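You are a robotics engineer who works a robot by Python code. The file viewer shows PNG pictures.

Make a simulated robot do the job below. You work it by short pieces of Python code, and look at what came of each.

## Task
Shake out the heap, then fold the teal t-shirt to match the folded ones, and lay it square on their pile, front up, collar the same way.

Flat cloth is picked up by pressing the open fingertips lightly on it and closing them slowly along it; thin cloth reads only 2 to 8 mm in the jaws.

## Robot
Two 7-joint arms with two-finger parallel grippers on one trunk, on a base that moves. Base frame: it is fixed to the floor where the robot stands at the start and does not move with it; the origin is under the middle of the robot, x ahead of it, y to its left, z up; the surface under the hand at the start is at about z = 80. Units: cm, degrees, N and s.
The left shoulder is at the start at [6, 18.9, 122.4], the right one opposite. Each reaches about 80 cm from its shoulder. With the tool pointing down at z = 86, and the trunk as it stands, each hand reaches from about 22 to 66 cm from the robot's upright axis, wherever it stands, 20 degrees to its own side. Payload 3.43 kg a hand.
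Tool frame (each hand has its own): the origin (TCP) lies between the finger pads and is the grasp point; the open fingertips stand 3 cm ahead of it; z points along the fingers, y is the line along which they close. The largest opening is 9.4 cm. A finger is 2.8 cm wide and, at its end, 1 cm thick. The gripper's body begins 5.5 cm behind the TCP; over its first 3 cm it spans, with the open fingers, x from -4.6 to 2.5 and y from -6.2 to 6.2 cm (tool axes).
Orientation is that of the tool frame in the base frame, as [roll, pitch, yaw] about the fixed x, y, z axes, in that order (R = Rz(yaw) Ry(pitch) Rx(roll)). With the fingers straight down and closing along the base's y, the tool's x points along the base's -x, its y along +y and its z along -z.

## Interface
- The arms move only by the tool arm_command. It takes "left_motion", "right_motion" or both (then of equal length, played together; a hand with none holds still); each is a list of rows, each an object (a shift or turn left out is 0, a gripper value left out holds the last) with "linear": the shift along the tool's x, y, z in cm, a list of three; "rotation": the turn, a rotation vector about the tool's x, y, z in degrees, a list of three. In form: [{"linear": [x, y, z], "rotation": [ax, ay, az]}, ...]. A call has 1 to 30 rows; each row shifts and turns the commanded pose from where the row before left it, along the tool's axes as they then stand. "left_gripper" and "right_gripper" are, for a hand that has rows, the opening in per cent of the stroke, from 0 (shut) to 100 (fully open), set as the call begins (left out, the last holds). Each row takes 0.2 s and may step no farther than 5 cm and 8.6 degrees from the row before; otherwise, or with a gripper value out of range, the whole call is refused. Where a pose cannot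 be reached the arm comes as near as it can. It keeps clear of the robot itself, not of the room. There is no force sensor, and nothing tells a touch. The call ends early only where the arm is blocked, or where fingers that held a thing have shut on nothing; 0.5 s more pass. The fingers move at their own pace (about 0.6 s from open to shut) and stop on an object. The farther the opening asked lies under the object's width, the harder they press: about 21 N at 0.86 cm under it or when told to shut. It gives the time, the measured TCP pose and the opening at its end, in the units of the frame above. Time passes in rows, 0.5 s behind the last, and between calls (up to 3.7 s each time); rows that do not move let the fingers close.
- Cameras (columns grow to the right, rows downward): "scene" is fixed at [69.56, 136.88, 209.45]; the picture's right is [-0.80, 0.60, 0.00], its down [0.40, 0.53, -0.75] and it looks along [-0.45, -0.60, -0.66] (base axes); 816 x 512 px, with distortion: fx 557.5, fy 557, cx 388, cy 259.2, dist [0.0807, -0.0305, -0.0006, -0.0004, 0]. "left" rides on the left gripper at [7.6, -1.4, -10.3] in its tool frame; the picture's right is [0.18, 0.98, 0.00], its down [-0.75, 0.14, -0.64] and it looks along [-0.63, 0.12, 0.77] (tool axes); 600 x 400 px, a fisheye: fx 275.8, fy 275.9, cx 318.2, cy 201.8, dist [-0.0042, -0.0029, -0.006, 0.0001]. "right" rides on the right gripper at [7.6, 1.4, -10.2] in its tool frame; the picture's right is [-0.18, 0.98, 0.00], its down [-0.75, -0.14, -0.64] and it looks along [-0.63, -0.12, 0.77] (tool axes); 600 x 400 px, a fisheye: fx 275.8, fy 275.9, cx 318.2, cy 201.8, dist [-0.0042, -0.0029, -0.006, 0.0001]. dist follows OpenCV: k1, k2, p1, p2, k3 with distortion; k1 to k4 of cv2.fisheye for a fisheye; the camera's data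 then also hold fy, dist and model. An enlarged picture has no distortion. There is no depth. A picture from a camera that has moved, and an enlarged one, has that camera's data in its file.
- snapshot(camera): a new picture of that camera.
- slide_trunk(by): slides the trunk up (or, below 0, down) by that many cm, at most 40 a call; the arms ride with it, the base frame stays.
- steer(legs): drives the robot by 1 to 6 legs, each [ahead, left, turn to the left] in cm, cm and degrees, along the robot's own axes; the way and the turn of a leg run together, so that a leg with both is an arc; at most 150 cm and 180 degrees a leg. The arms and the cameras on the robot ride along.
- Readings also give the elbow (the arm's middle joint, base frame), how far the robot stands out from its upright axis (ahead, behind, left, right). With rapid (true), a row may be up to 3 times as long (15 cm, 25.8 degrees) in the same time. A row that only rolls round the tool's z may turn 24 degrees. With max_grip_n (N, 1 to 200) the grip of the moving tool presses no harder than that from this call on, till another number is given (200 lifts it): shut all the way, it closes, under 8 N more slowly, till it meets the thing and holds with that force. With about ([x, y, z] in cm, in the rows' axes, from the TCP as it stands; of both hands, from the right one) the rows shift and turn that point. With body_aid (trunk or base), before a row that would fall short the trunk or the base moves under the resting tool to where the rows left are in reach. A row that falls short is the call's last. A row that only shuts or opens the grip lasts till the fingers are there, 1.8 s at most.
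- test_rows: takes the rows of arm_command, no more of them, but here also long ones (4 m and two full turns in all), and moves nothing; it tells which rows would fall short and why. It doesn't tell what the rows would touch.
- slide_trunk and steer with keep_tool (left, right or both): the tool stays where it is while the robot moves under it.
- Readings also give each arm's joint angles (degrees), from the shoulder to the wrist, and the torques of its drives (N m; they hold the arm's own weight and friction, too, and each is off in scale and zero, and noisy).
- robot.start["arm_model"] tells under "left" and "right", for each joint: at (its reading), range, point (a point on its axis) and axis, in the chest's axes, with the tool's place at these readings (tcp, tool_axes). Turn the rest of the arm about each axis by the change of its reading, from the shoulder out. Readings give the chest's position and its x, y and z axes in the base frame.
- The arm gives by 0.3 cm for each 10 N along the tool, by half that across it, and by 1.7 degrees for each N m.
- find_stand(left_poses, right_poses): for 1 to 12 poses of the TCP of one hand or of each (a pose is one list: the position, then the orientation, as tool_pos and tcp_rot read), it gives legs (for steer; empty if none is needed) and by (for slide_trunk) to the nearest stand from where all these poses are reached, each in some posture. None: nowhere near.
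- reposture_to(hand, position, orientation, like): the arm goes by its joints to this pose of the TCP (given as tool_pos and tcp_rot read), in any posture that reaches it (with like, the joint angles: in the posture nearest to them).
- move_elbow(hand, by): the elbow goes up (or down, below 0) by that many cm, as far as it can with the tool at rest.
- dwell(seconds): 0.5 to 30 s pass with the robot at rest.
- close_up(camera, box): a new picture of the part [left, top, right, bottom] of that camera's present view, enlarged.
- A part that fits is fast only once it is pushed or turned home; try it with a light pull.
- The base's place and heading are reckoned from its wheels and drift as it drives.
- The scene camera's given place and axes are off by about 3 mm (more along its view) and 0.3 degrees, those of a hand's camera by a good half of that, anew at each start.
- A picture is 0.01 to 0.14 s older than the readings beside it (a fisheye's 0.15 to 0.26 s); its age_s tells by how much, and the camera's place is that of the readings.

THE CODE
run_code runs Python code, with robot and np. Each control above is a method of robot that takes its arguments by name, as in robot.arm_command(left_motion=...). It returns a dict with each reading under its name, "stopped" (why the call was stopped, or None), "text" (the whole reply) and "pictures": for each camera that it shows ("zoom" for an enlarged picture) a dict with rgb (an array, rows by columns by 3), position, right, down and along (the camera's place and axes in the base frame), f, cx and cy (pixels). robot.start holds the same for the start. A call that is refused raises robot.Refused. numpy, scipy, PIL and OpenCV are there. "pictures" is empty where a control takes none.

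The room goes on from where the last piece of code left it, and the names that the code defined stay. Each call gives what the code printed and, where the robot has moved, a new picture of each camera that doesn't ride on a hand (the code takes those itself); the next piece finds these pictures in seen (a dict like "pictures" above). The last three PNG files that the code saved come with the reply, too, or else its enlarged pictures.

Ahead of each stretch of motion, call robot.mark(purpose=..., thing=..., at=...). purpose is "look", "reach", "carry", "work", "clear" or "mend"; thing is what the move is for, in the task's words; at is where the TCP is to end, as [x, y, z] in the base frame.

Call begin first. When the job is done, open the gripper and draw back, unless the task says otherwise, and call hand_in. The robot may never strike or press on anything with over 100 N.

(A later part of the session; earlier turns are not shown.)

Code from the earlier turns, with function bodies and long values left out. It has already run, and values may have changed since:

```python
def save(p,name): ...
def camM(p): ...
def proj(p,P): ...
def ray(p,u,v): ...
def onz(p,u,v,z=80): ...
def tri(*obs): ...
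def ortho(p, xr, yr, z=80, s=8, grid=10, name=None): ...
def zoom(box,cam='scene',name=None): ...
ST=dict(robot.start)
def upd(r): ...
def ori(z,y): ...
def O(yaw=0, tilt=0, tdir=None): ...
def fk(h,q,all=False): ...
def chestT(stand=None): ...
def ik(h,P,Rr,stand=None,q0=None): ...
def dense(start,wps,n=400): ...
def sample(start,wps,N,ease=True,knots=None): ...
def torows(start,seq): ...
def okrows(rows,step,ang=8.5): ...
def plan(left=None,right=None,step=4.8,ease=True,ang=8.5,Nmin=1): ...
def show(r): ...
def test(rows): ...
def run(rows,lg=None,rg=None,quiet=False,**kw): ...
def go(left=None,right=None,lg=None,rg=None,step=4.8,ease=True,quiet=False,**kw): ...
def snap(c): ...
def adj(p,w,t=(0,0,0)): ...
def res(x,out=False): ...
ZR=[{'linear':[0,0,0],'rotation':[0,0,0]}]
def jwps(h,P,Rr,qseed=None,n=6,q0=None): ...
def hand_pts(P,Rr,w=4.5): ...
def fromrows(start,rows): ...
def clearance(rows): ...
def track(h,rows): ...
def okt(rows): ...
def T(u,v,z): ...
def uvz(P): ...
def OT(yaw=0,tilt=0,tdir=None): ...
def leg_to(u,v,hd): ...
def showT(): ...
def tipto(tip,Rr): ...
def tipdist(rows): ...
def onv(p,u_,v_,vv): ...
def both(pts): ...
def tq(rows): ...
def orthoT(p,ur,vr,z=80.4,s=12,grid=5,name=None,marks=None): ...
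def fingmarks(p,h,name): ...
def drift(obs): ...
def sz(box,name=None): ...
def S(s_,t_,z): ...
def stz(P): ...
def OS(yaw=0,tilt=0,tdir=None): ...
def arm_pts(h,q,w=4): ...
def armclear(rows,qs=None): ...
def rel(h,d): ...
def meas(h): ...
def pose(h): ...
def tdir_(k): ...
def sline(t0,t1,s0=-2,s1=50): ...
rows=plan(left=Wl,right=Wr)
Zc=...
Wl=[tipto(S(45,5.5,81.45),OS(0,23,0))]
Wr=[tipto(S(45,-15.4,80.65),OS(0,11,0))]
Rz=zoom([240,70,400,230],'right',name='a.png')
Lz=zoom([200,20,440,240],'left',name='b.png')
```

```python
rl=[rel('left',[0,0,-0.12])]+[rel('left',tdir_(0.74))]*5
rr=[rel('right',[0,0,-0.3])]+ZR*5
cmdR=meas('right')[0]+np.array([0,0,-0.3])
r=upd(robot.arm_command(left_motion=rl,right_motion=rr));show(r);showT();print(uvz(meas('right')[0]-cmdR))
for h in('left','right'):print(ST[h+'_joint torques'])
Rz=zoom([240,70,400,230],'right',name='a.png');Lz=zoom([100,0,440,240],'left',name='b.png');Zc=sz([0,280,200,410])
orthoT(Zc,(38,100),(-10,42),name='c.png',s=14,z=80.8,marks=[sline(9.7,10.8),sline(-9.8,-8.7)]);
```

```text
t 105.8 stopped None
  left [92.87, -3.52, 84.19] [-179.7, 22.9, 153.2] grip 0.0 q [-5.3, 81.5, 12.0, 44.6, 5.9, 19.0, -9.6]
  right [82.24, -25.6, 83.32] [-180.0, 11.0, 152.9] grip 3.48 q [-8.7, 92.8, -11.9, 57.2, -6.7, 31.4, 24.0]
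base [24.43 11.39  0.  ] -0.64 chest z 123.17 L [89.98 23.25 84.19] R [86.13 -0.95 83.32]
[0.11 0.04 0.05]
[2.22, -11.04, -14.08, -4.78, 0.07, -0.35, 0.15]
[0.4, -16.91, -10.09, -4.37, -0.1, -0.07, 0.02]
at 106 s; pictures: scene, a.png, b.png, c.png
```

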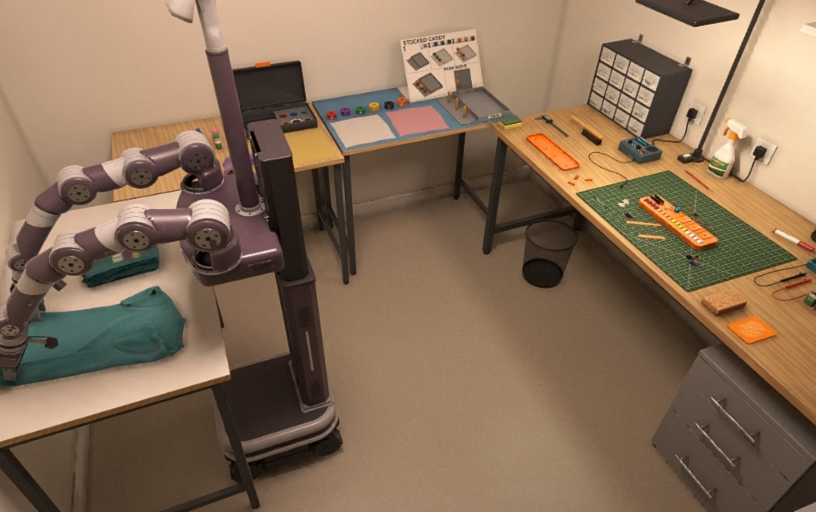

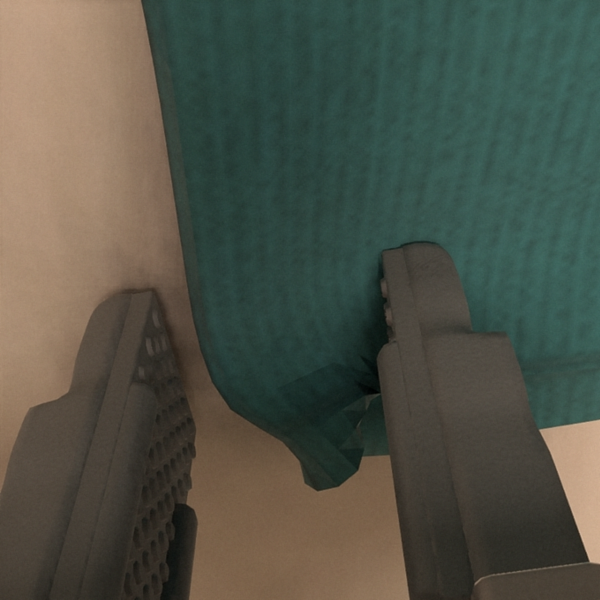

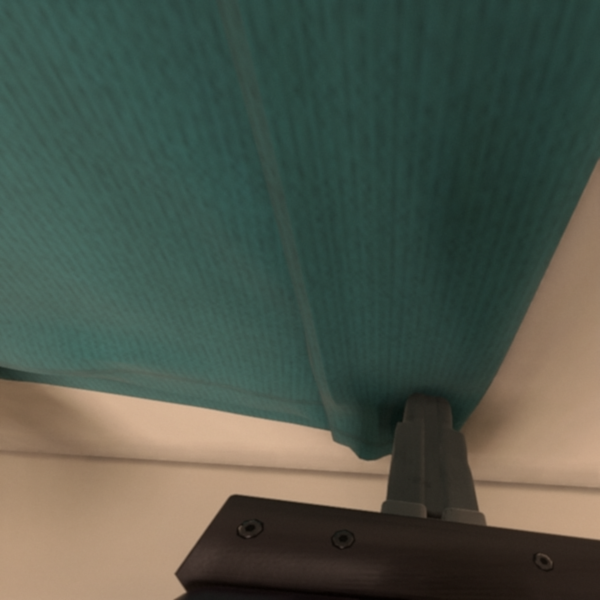

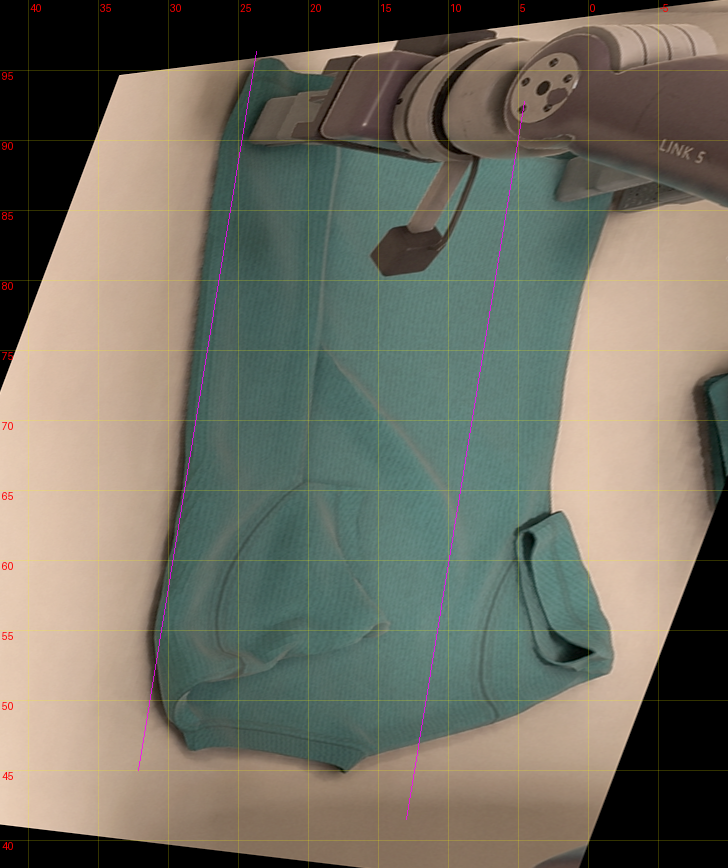

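```python
Wl=[tipto(S(44.6,9.2,84.5),OS(0,22,0)),tipto(S(36,7,90),OS(-25,17,-10)),tipto(S(18,-8,91),OS(-65,18,-55)),tipto(T(54,5.5,88.5),OT(-72,22,-72))]
rows=plan(left=Wl);N=len(rows['left'])
rows['right']=[rel('right',tdir_(0.2)+np.array([0,0,-0.03]))]*4+ZR*(N-4)
print(armclear(rows));track('left',rows)
if okt(rows):
    robot.mark(purpose='reach',thing='right sleeve of the teal t-shirt',at=[float(x) for x in Wl[-1][0]])
    run({h:v[:6] for h,v in rows.items()},rg=0,max_grip_n=20,quiet=True) if False else None
    r=upd(robot.arm_command(right_motion=rows['right'][:4]+ZR*2,right_gripper=0,max_grip_n=20));show(r)
    Rz=zoom([240,70,400,230],'right',name='a.png')
    run({'left':rows['left']},lg=42);showT()
    Lz=zoom([210,40,430,240],'left',name='b.png');Zc=sz([120,270,190,330],'c.png')
```

```text
end q {'left': array([ -37.1,   -2.1,   94. ,   70.8,   95.2,   12.2, -127.7]), 'right': array([ -9.4,  94.7, -12.5,  54.3,  -6.6,  33.2,  24.6])}
[11.2 11.1 11.1 11.  11.  11.3 11.8 11.6 11.1 11.3 10.7 10.3 10.2]
left 1 [91.8 -3.  88.9] [ -5.1  71.   14.8  52.8   7.   20.4 -15.7] 0.0
left 3 [86.5 -1.6 92.4] [ -5.3  54.5  23.6  67.7  13.6  16.8 -36.7] 0.0
left 5 [79.8 -1.8 93.3] [ -7.4  38.9  40.2  73.   29.2  13.7 -64.4] 0.0
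left 7 [71.3 -3.6 93.7] [-13.2  19.6  64.4  71.3  44.1  14.  -87.8] 0.0
left 9 [62.6 -5.9 93.9] [ -22.4    4.2   81.1   71.6   51.7   14.9 -100.7] 0.0
left 11 [55.  -8.4 92. ] [ -33.9   -3.6   94.    69.9   79.5   12.6 -115.7] 0.0
left 12 [53.3 -9.1 91.3] [ -37.1   -2.1   94.    70.8   95.2   12.2 -127.7] 0.0
13 rows: every row is in reach
t 107.1 stopped None
  left [92.89, -3.45, 84.21] [-179.8, 22.9, 153.1] grip 0.0 q [-5.3, 81.6, 11.9, 44.5, 5.8, 19.1, -9.6]
  right [82.57, -24.88, 83.27] [-179.9, 11.4, 152.9] grip 0.22 q [-9.5, 93.3, -11.9, 56.4, -7.4, 31.5, 25.4]
t 110.2 stopped None
  left [53.29, -8.95, 91.17] [179.7, 21.7, 91.0] grip 3.9 q [-37.4, -5.2, 95.6, 70.9, 88.2, 11.8, -120.6]
  right [82.56, -24.9, 83.3] [-179.9, 11.3, 152.9] grip 0.22 q [-9.5, 92.3, -11.8, 57.1, -7.2, 31.9, 25.2]
base [24.43 11.4   0.  ] -0.64 chest z 122.54 L [53.62  6.7  91.17] R [86.23 -0.19 83.3 ]
at 110 s; pictures: scene, a.png, b.png, c.png
```

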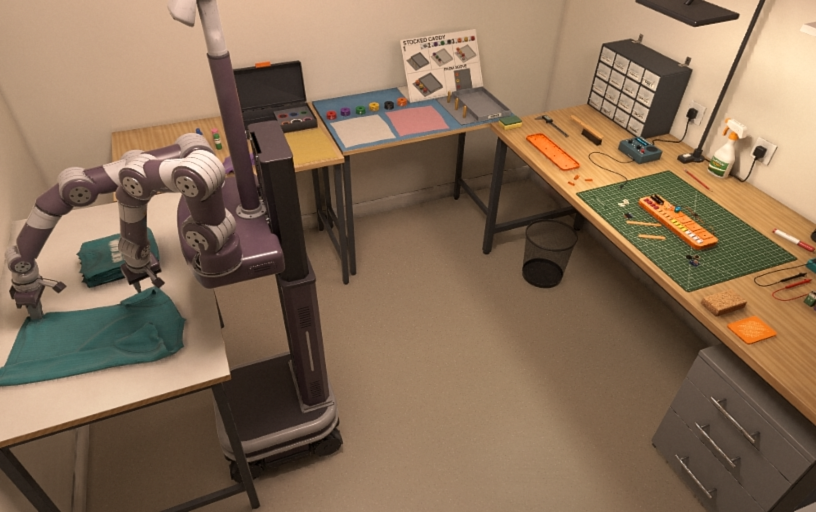

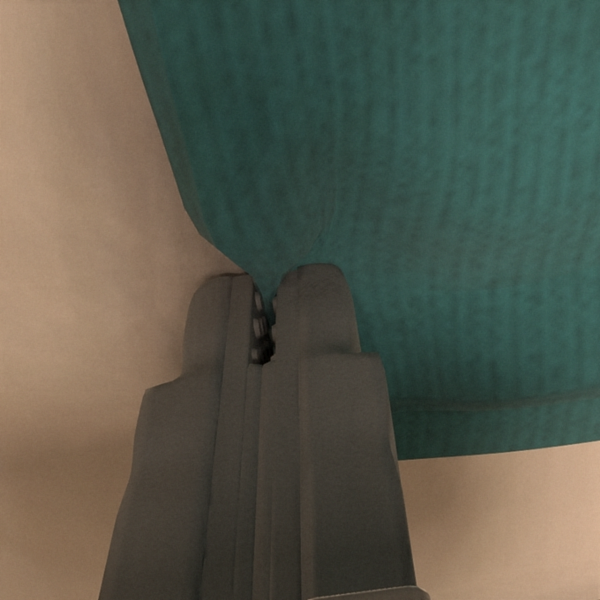

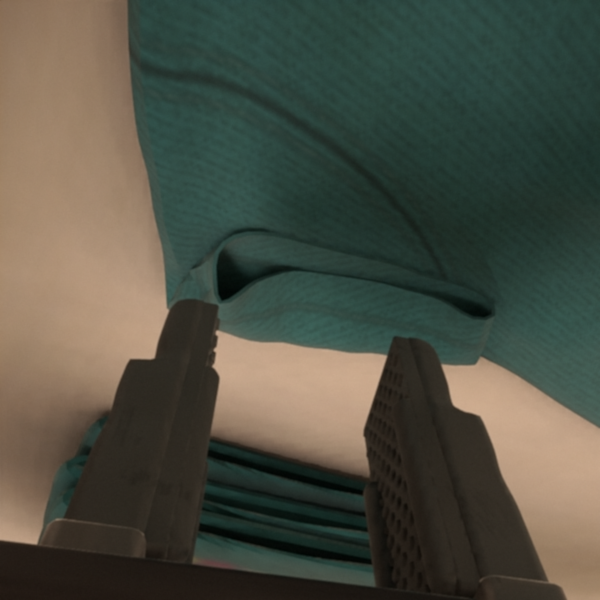

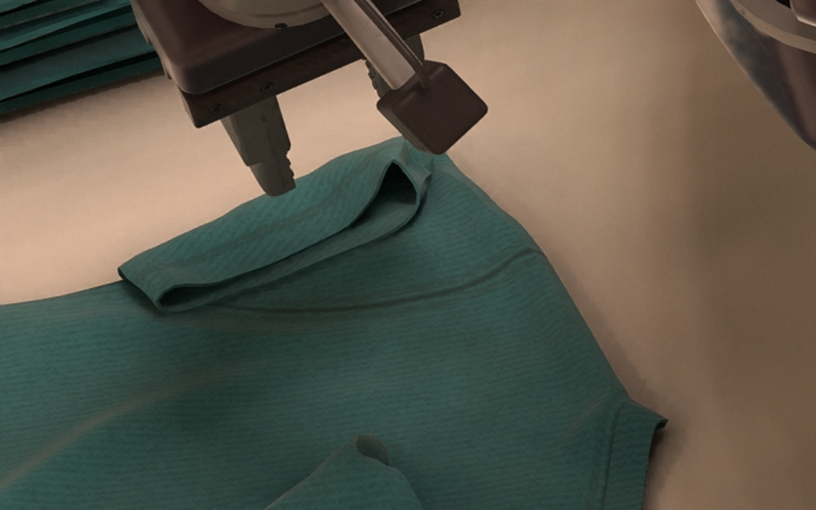

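```python
for a,b in[((393,162),(222,301)),((160,300),(494,315)),((120,272),(478,362)),((540,255),(134,68)),((418,200),(218,250)),((440,153),(167,305))]:
    X,e=tri((Zc,*a),(Lz,*b));print(uvz(X),stz(X),e)
for a in[(250,231),(218,250),(222,301),(167,305),(134,68),(290,270)]:
    print(a,[uvz(onz(Lz,*a,z))[:2].tolist() for z in(80.5,81.5,82.5,83.5)])
Za=sz([0,280,200,410]);orthoT(Za,(38,100),(-10,42),name='a.png',s=14,z=80.8,marks=[sline(9.7,10.8),sline(-9.8,-8.7)]);
```

```text
[53.89 -1.96 79.54] [ 12.95 -22.17  79.54] [0.15, 0.15]
[62.13  4.68 81.4 ] [ 19.84 -14.14  81.4 ] [0.27, 0.27]
[63.53  2.36 81.29] [ 21.64 -16.17  81.29] [0.31, 0.31]
[48.6   5.05 79.21] [  6.47 -16.24  79.21] [0.22, 0.22]
[53.28 -1.25 77.82] [ 12.22 -21.58  77.82] [0.01, 0.01]
[ 55.94 -26.68  58.39] [ 19.47 -46.1   58.39] [0.13, 0.13]
(250, 231) [[53.34, 2.47], [53.09, 3.28], [52.83, 4.09], [52.58, 4.9]]
(218, 250) [[52.69, 1.13], [52.47, 2.02], [52.26, 2.91], [52.04, 3.8]]
(222, 301) [[53.75, -1.13], [53.47, -0.11], [53.19, 0.91], [52.91, 1.93]]
(167, 305) [[51.94, -2.48], [51.77, -1.39], [51.59, -0.29], [51.42, 0.8]]
(134, 68) [[48.44, 5.74], [48.47, 6.36], [48.5, 6.98], [48.52, 7.61]]
(290, 270) [[55.31, 1.64], [54.95, 2.5], [54.58, 3.36], [54.21, 4.22]]
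at 110 s; pictures: a.png
```

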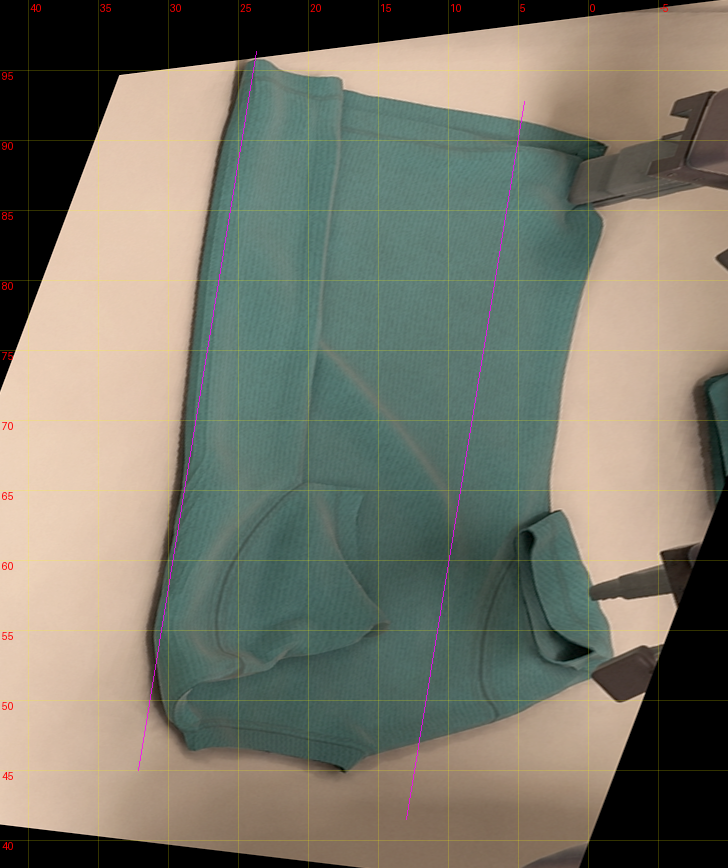

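```python
RLg=OT(-75,19,-75)
Wl=[tipto(T(53.5,2.0,84.6),OT(-74,20,-74)),tipto(T(53.4,0.8,80.8+1.4*np.sin(np.radians(19))),RLg)]
rows=plan(left=Wl,step=2.4);print(armclear(rows))
if okt(rows):
    run(rows,lg=38);showT();print(uvz(meas('left')[0]-Wl[-1][0]))
    Lz=zoom([240,70,400,230],'left',name='a.png');Zc=sz([120,270,190,330],'b.png')
```

```text
end q {'left': array([ -45.3,   21.7,   89.2,   52.5,   91.1,    9.1, -118.9]), 'right': array([ -9.5,  93.1, -12. ,  55.9,  -7.1,  32.6,  25. ])}
[9.5 8.1 7.2 6.6 6.3]
5 rows: every row is in reach
t 111.7 stopped None
  left [51.32, -13.62, 84.04] [-179.6, 19.2, 88.6] grip 3.6 q [-45.5, 22.0, 86.8, 55.9, 99.1, 9.5, -126.6]
  right [82.55, -24.91, 83.27] [-180.0, 11.4, 152.9] grip 0.22 q [-9.5, 89.4, -6.9, 55.1, -7.2, 31.7, 25.2]
base [24.43 11.4   0.  ] -0.64 chest z 122.3 L [53.07  1.66 84.04] R [86.23 -0.2  83.27]
[-0.08 -0.08 -0.05]
at 112 s; pictures: scene, a.png, b.png
```

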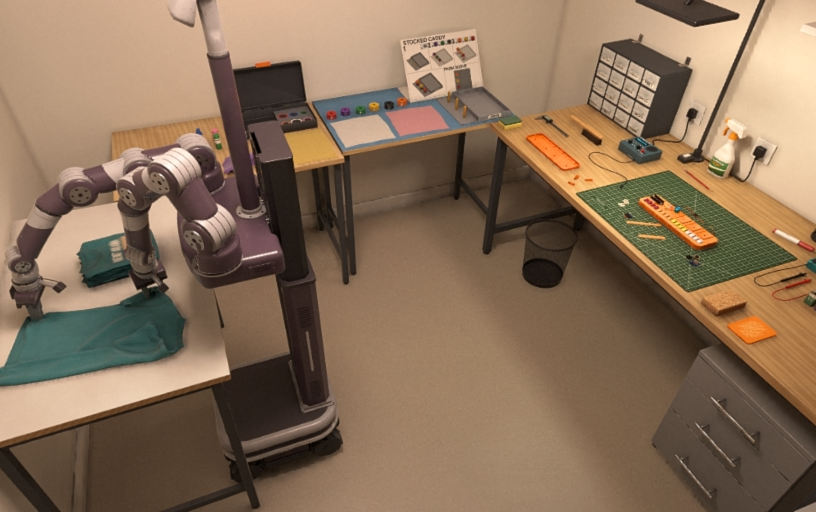

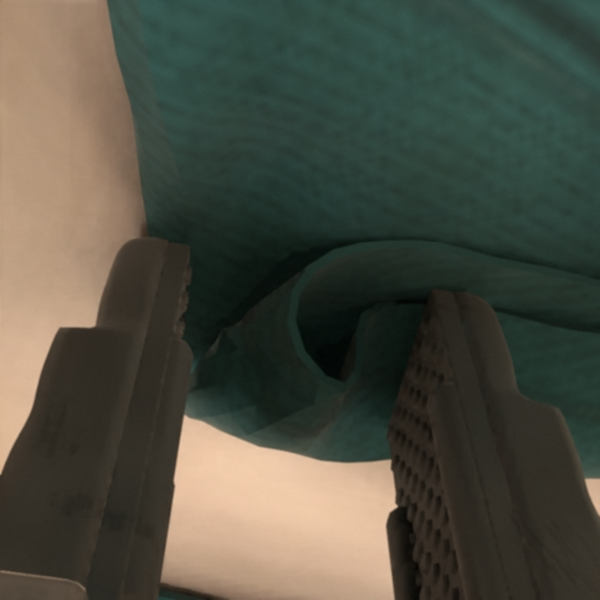

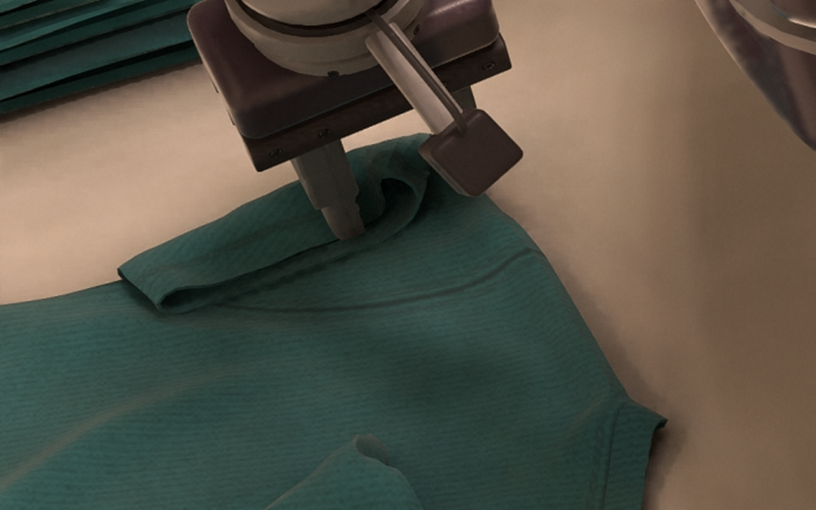

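```python
r=upd(robot.arm_command(left_motion=ZR,left_gripper=0,max_grip_n=20));show(r)
Lz=zoom([240,70,400,230],'left',name='a.png')
print(stz(meas('left')[0]+meas('left')[1].apply([0,0,3])),stz(meas('right')[0]+meas('right')[1].apply([0,0,3])))
Wr=[tipto(S(45,-14.1,82.4),OS(0,13,0)),tipto(S(45,-12,85.3),OS(0,17,0)),tipto(S(45,-8,86.5),OS(0,23,-3)),tipto(S(45,-4,85.2),OS(0,30,-12)),tipto(S(45,-1.7,82.2),OS(0,36,-19))]
Wl=[tipto(S(12.3,-17.5,85.5),OT(-77,25,-77)),tipto(S(12.6,-11.5,90.5),OT(-84,28,-85)),tipto(S(12.8,-3.5,91.8),OT(-92,28,-95)),tipto(S(12.8,3,88),OT(-98,28,-108)),tipto(S(12.6,6.2,82.8),OT(-102,28,-115))]
rows=plan(left=Wl,right=Wr,step=2.5,ang=5);print(armclear(rows),tipdist(rows));track('left',rows);okt(rows)
```

```text
t 113.3 stopped None
  left [51.35, -13.65, 84.06] [-179.5, 19.1, 88.7] grip 0.31 q [-45.4, 22.4, 86.1, 56.4, 98.9, 9.6, -126.4]
  right [82.56, -24.91, 83.26] [-180.0, 11.4, 152.9] grip 0.22 q [-9.5, 89.5, -7.0, 55.1, -7.2, 31.7, 25.2]
[ 11.92 -19.67  81.23] [ 45.02 -14.54  80.32]
end q {'left': array([  10.7,   34. ,   67.8,   64. ,   38.7,   37.9, -147.9]), 'right': array([-30.1,  99. ,  -7.6,  38.8, -50. ,  41.2,  76.4])}
[ 6.8  8.4  9.8 10.8 12.  12.9 12.8 12.7 12.7 12.6 12.4 11.8 11.  10.2
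  9.4  8.7  8.4] [33.4 33.2 33.  32.9 32.9 32.8 32.8 32.8 32.9 32.9 33.  33.  33.  33.1
 33.2 33.3 33.4]
left 1 [ 52.1 -12.5  86.8] [ -41.4   11.7   93.    58.3   98.9   12.9 -131.1] 0.0
left 3 [ 53.6 -10.1  90.1] [ -34.1    2.6   91.9   68.8   97.2   18.2 -139.1] 0.0
left 5 [55.5 -7.  92.8] [ -24.9   -1.8   87.5   77.8   87.3   23.4 -141.6] 0.0
left 7 [57.6 -3.5 93.9] [ -15.1   -0.7   82.5   82.2   75.5   27.7 -143.4] 0.0
left 9 [59.8  0.4 94.4] [  -5.5    2.6   77.6   83.4   63.2   31.7 -144.6] 0.0
left 11 [61.9  3.9 93. ] [   2.1   10.7   73.6   79.5   52.3   35.1 -145.1] 0.0
left 13 [63.5  6.8 90. ] [   7.3   21.    70.6   72.8   44.3   37.2 -146.1] 0.0
left 15 [64.5  8.8 86.4] [  10.2   31.3   68.4   65.8   39.6   37.8 -147.6] 0.0
left 16 [64.6  9.1 85.4] [  10.7   34.    67.8   64.    38.7   37.9 -147.9] 0.0
17 rows: every row is in reach
at 113 s; pictures: scene, a.png
```

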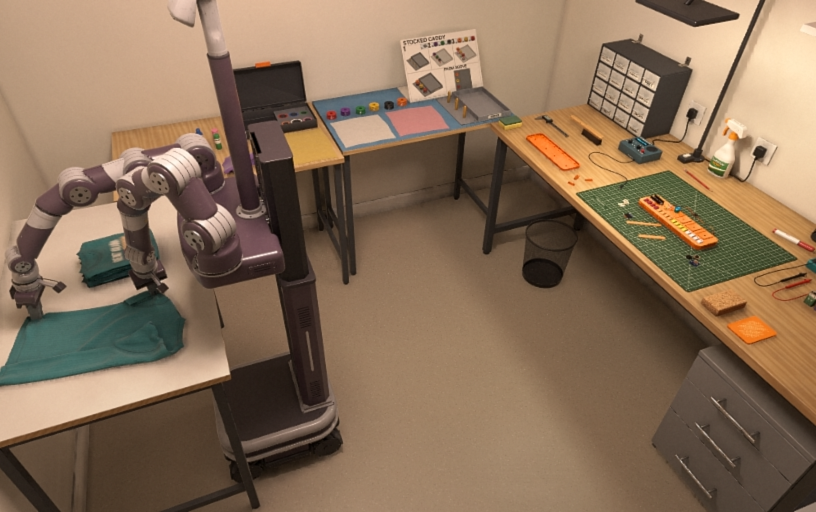

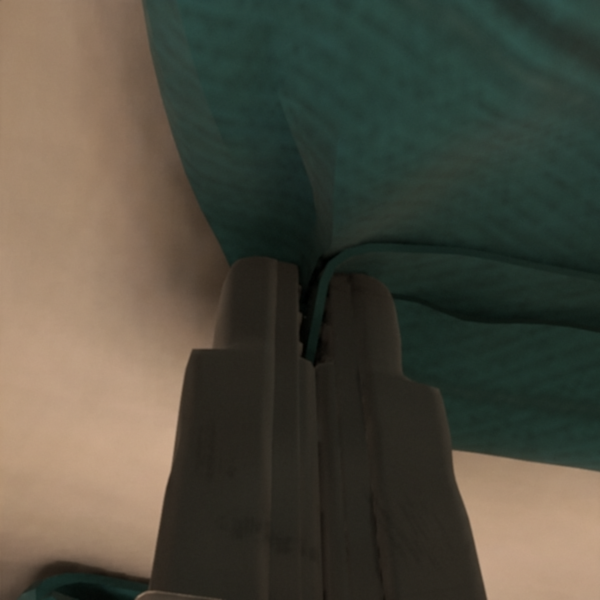

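```python
robot.mark(purpose='work',thing='fold the right side of the teal t-shirt over its back',at=[float(x) for x in Wl[-1][0]])
run({h:v[:5] for h,v in rows.items()},max_grip_n=200);showT()
rest={h:v[5:] for h,v in rows.items()}
zoom([180,0,520,240],'left',name='a.png');zoom([180,0,460,240],'right',name='b.png');Zc=sz([0,260,200,400],'c.png')
```

```text
t 114.9 stopped None
  left [54.5, -8.63, 91.69] [-179.9, 26.8, 82.1] grip 0.31 q [-30.1, -1.8, 91.9, 72.8, 91.9, 20.4, -139.5]
  right [83.03, -23.49, 87.18] [-179.9, 15.2, 152.9] grip 0.22 q [-11.7, 76.2, 5.0, 58.0, -12.5, 27.1, 32.0]
base [24.43 11.39  0.  ] -0.64 chest z 122.55 L [54.69  7.36 91.69] R [86.28  1.3  87.18]
at 115 s; pictures: scene, a.png, b.png, c.png
```

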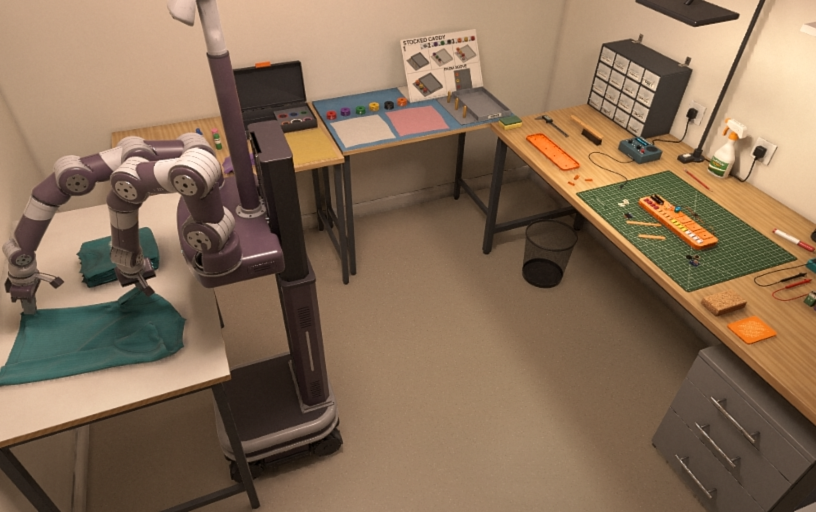

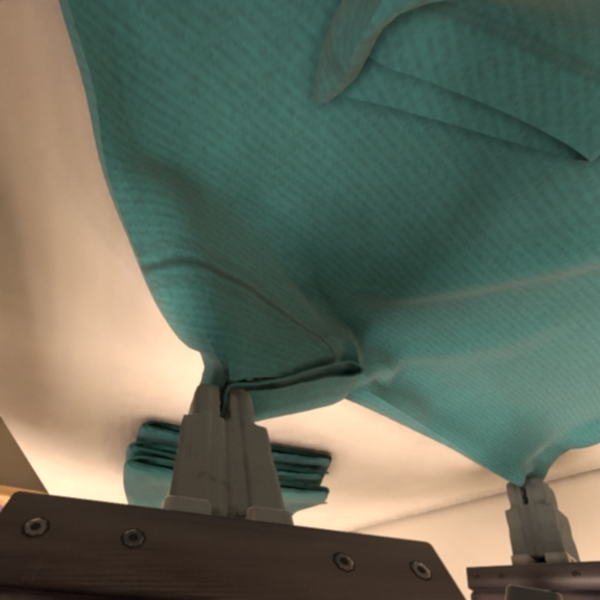

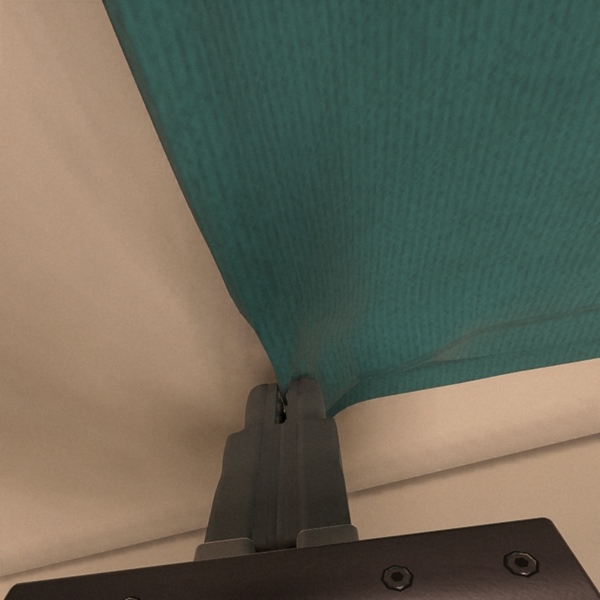

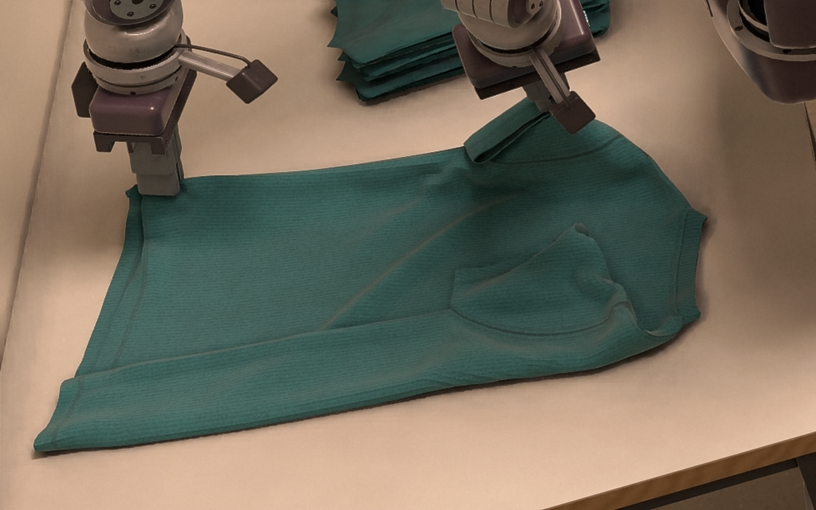

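```python
Zs=sz([120,275,190,335],'a.png');Lz=zoom([230,60,430,220],'left',name='b.png')
print(stz(meas('left')[0]+meas('left')[1].apply([0,0,3])))
print(stz(onz(Zc,622,137,80.5)))
Rz=snap('right');save(Rz,'c.png')
```

```text
[ 12.48 -14.14  89.01]
[  9.04 -16.35  80.5 ]
at 115 s; pictures: a.png, b.png, c.png
```

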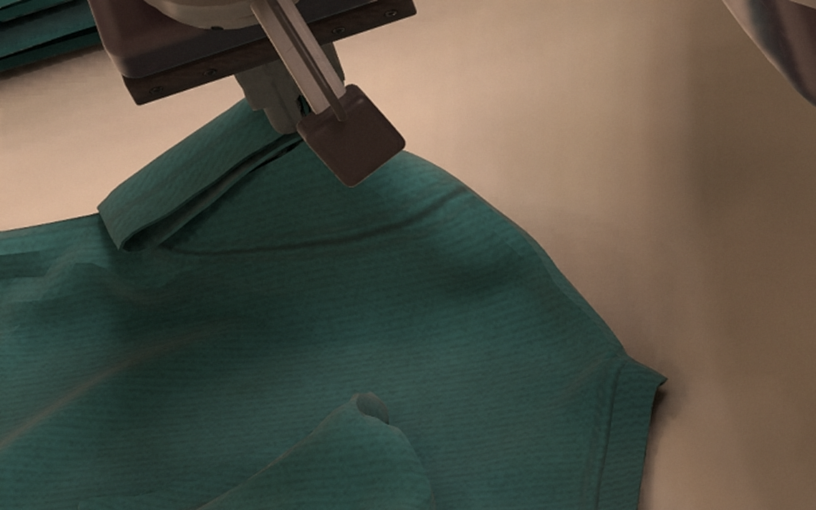

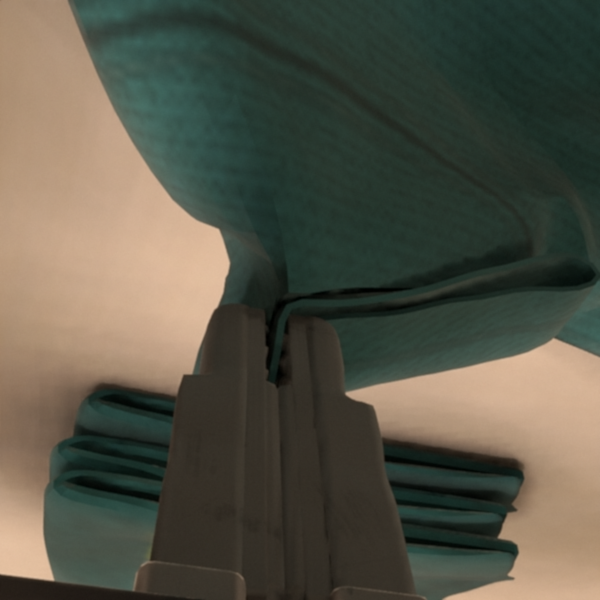

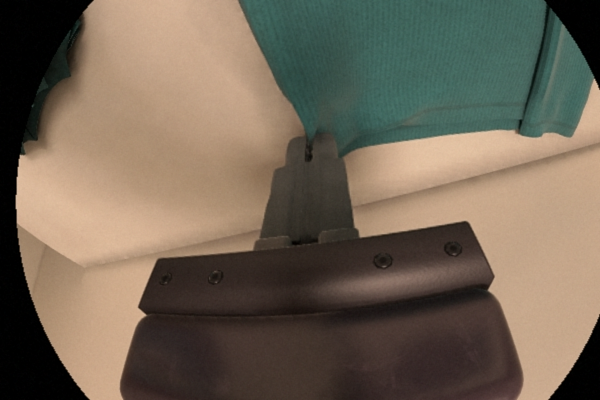

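```python
robot.mark(purpose='mend',thing='right sleeve of the teal t-shirt, caught double',at=[float(x) for x in S(11.8,-18.8,84.3)])
go(left=[tipto(S(12.1,-18,85),OT(-77,23,-77)),tipto(S(11.7,-19.9,81.5),OT(-75,19,-75))],step=2.5,quiet=True)
r=upd(robot.arm_command(left_motion=ZR,left_gripper=24));show(r)
Lz=zoom([240,70,400,230],'left',name='a.png');Zs=sz([120,275,190,335],'b.png')
```

```text
t 117.6 stopped None
  left [50.98, -13.76, 84.28] [-179.9, 18.9, 88.2] grip 2.21 q [-46.4, 23.1, 83.4, 59.6, 108.3, 9.4, -135.4]
  right [83.02, -23.49, 87.19] [-179.9, 15.2, 152.9] grip 0.22 q [-11.7, 79.4, -2.6, 63.1, -12.8, 26.4, 32.4]
at 118 s; pictures: scene, a.png, b.png
```

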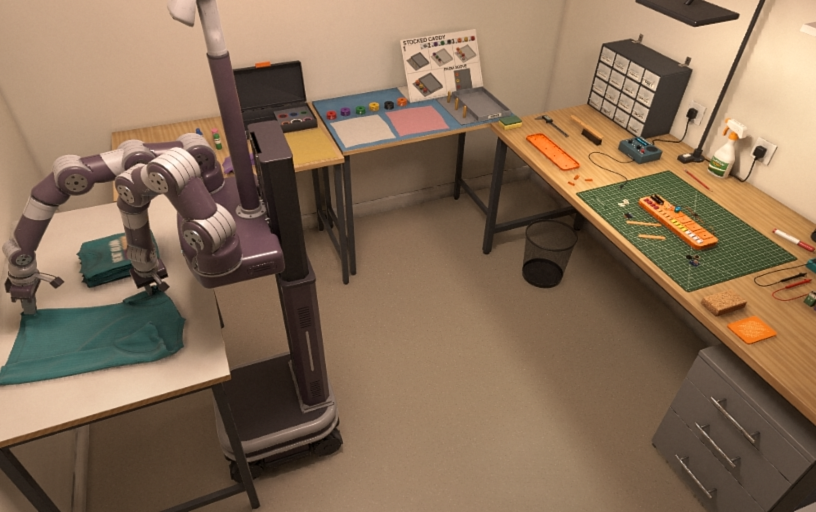

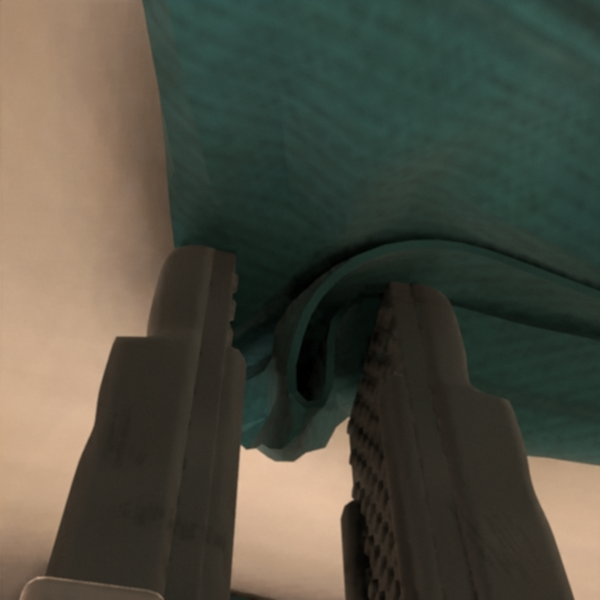

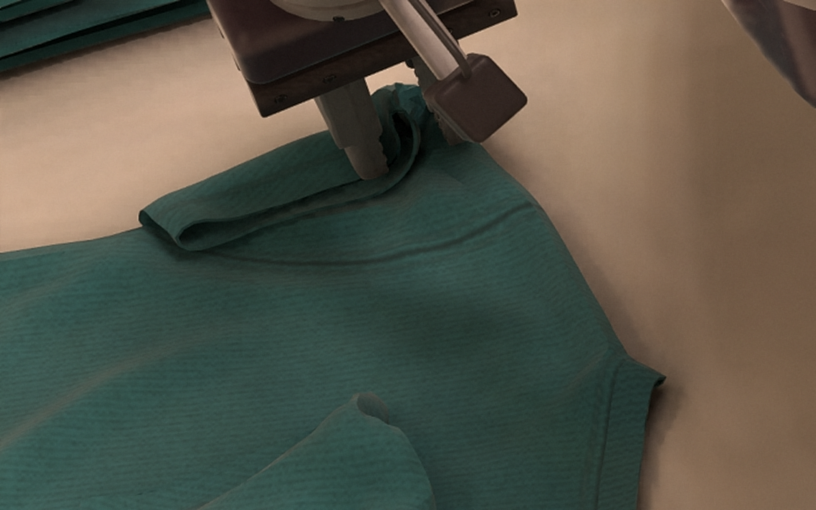

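```python
go(left=[tipto(S(11.7,-19.1,82.25),OT(-75,19,-75))],step=1.5,quiet=True)
r=upd(robot.arm_command(left_motion=ZR,left_gripper=0));show(r)
Lz=zoom([240,70,400,230],'left',name='a.png')
robot.mark(purpose='work',thing='fold the right side of the teal t-shirt over its back',at=[float(x) for x in Wl[-1][0]])
go(left=[tipto(S(12.2,-17.3,85.7),OT(-77,24,-77)),tipto(S(12.5,-14.2,89),OT(-81,27,-81))],step=2.5)
zoom([180,0,520,240],'left',name='b.png');Zs=sz([120,275,190,335],'c.png')
```

```text
t 118.8 stopped None
  left [51.37, -13.02, 85.14] [-179.8, 19.0, 88.7] grip 0.25 q [-45.1, 20.3, 83.9, 62.0, 107.5, 9.6, -135.4]
  right [83.02, -23.48, 87.19] [-179.9, 15.2, 152.9] grip 0.22 q [-11.7, 79.4, -2.6, 63.1, -12.8, 26.4, 32.4]
t 120.4 stopped None
  left [54.5, -8.65, 91.65] [179.4, 26.8, 82.1] grip 0.25 q [-30.4, 1.2, 88.1, 76.0, 100.4, 20.2, -148.0]
  right [83.03, -23.47, 87.18] [-179.9, 15.2, 152.9] grip 0.22 q [-11.7, 77.9, 1.8, 59.9, -12.7, 26.7, 32.2]
at 120 s; pictures: scene, a.png, b.png, c.png
```

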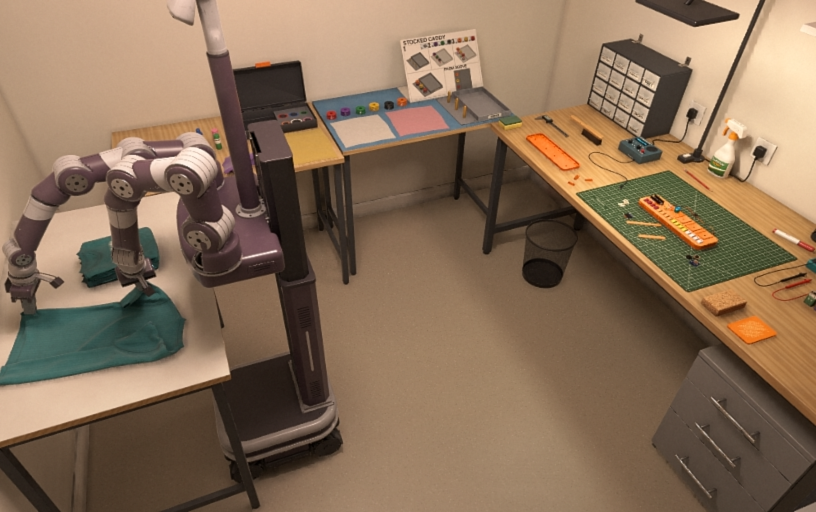

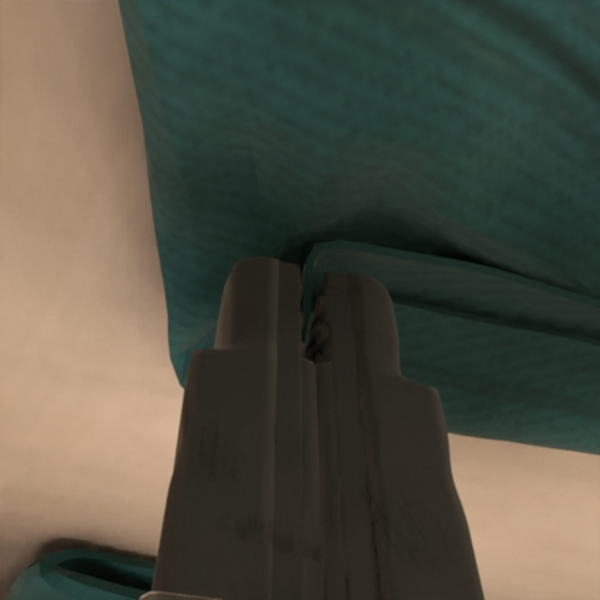

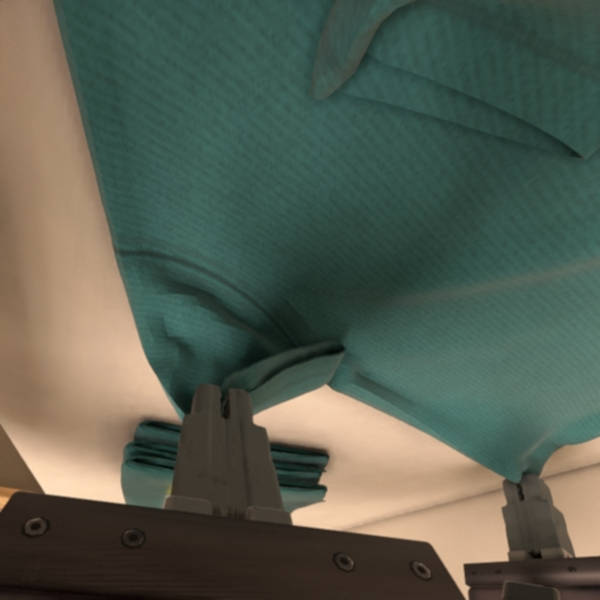

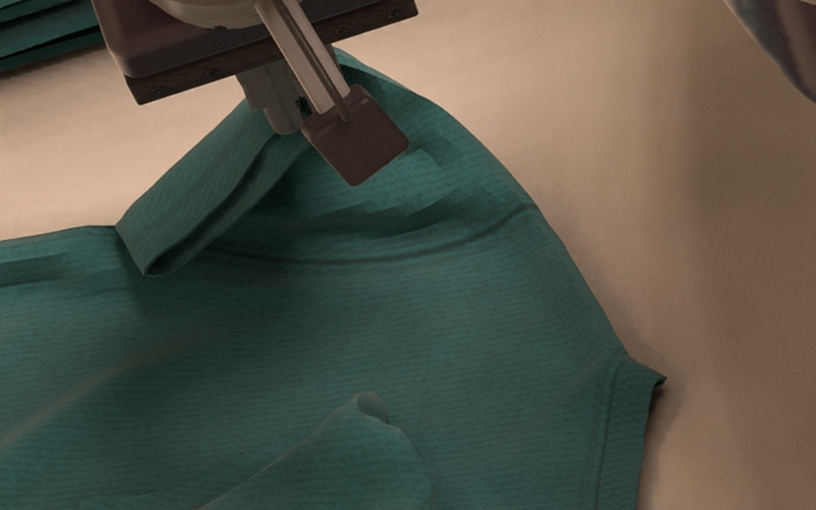

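```python
Wr=[tipto(S(45,-11.3,85.7),OS(0,18,0)),tipto(S(45,-8,86.5),OS(0,23,-3)),tipto(S(45,-4.2,85.2),OS(0,30,-12)),tipto(S(45,-2.0,82.6),OS(0,36,-19))]
Wl=[tipto(S(12.4,-10.5,91),OT(-85,28,-86)),tipto(S(12.3,-3.5,91.8),OT(-92,28,-95)),tipto(S(12.2,2.3,88.3),OT(-98,28,-108)),tipto(S(12.2,5.3,83.8),OT(-102,28,-115))]
rows=plan(left=Wl,right=Wr,step=2.5,ang=5);print(armclear(rows),tipdist(rows))
if okt(rows):
    run(rows);showT()
    Za=sz([0,280,200,410],'a.png');Ll3=snap('left');save(Ll3,'b.png')
    orthoT(Za,(38,100),(-10,42),name='c.png',s=14,z=80.8,marks=[sline(10.0,11.6),sline(-9.4,-7.8)]);
```

```text
end q {'left': array([   9.4,   34.3,   62.9,   71.4,   42.2,   35.5, -150.7]), 'right': array([-29.9,  94.6,   0.2,  35.9, -50.5,  40.7,  76.8])}
[12.3 13.  12.9 12.9 13.  13.  12.6 11.6 10.7  9.6  8.7  8.2] [32.9 33.  33.1 33.2 33.3 33.5 33.5 33.6 33.6 33.6 33.6 33.6]
12 rows: every row is in reach
t 123.9 stopped None
  left [64.0, 8.36, 86.31] [-173.0, 27.8, 62.9] grip 0.25 q [9.3, 35.1, 60.5, 73.5, 42.9, 35.6, -151.5]
  right [87.57, -12.68, 85.1] [-166.9, 33.8, 156.8] grip 0.22 q [-29.9, 91.7, 2.4, 37.8, -51.8, 39.8, 78.6]
base [24.43 11.39  0.  ] -0.64 chest z 122.37 L [58.92 26.36 86.31] R [87.53 12.96 85.1 ]
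at 124 s; pictures: scene, a.png, b.png, c.png
```

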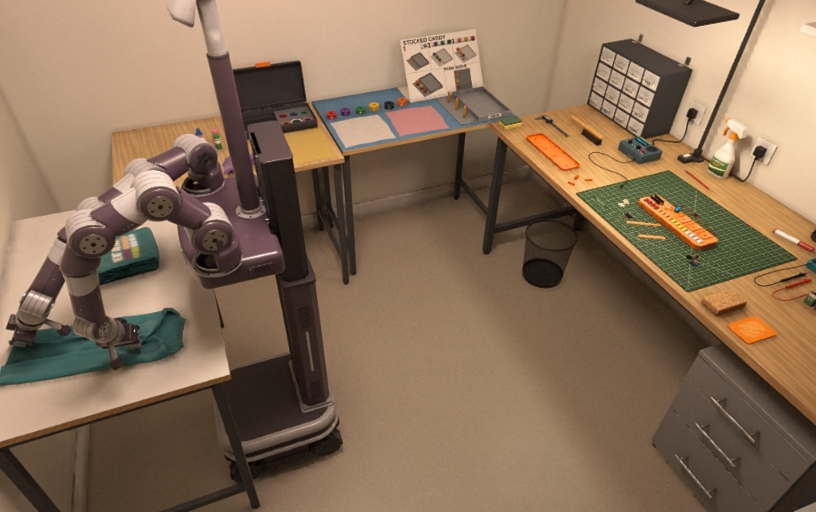

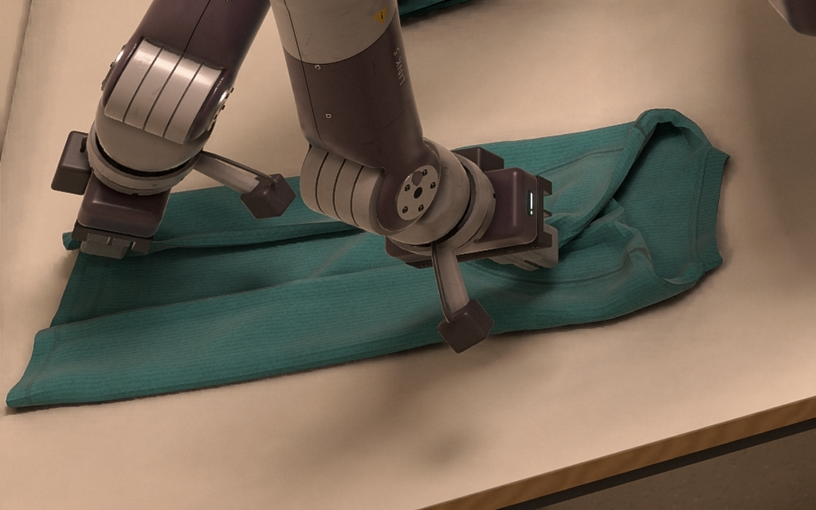

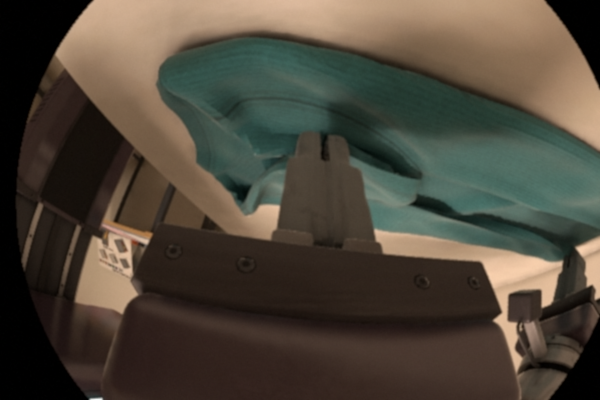

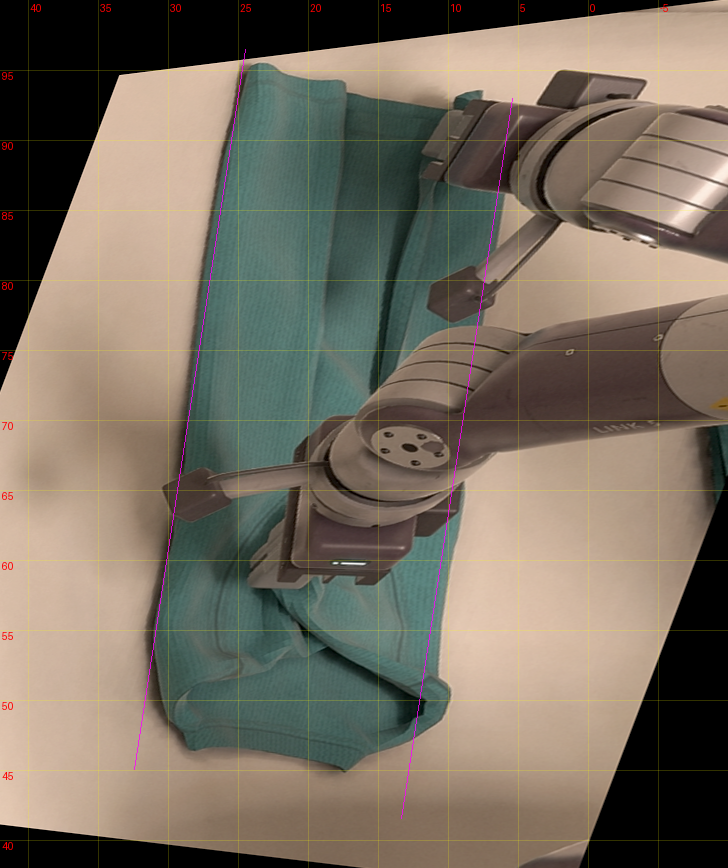

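```python
go(left=[tipto(S(12.2,6.3,82.9),OT(-103,28,-117))],right=[tipto(S(45,-1.8,82.2),OS(0,36.5,-19.5))],step=1.5,quiet=True)
robot.mark(purpose='clear',thing='right side of the teal t-shirt',at=[float(x) for x in T(84,22,92)])
Wl=[tipto(S(12.3,6.6,84.2),OT(-103,28,-117)),tipto(S(13,8,88),OT(-103,24,-110)),tipto(S(25,9,91),OT(-102,15,-60)),tipto(T(83.5,22.3,89),OS(-90,13,-35))]
Wr=[tipto(S(44.8,-1.7,83.5),OS(0,36,-19)),tipto(S(43.5,-2,87),OS(5,32,-15)),tipto(S(41.5,-4,89.5),OS(45,20,15)),tipto(T(81.5,8.6,89),OS(90,13,40))]
rows=plan(left=Wl,right=Wr,step=4);rows={h:ZR+v for h,v in rows.items()};print(armclear(rows))
if okt(rows):
    run(rows,lg=32,rg=26);showT()
    Za=sz([0,280,200,410],'a.png')
    orthoT(Za,(38,100),(-10,42),name='c.png',s=14,z=80.8,marks=[sline(10.0,11.6),sline(-9.4,-7.8)]);
```

```text
end q {'left': array([  -4.3,   54.3,   30.1,   53.7,   15.5,   32.9, -108. ]), 'right': array([-16.6,  64.8,   2.9,  76.9,   7.9,  22.8, -70.4])}
[8.3 8.6 9.6 9.6 9.7 9.4 8.5 7.3 6.1 5.7 5.8 6.1 6.5 6.4]
14 rows: every row is in reach
t 128.3 stopped None
  left [85.91, -2.04, 92.03] [169.1, 7.3, 61.9] grip 3.06 q [-4.3, 52.7, 31.6, 54.1, 15.8, 32.3, -108.6]
  right [79.88, -15.31, 91.95] [-170.0, 8.2, -116.4] grip 2.42 q [-16.8, 64.1, 3.4, 77.2, 7.4, 22.7, -69.8]
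base [24.43 11.39  0.  ] -0.64 chest z 122.37 L [82.89 22.68 92.03] R [80.92  8.23 91.95]
at 128 s; pictures: scene, a.png, c.png
```

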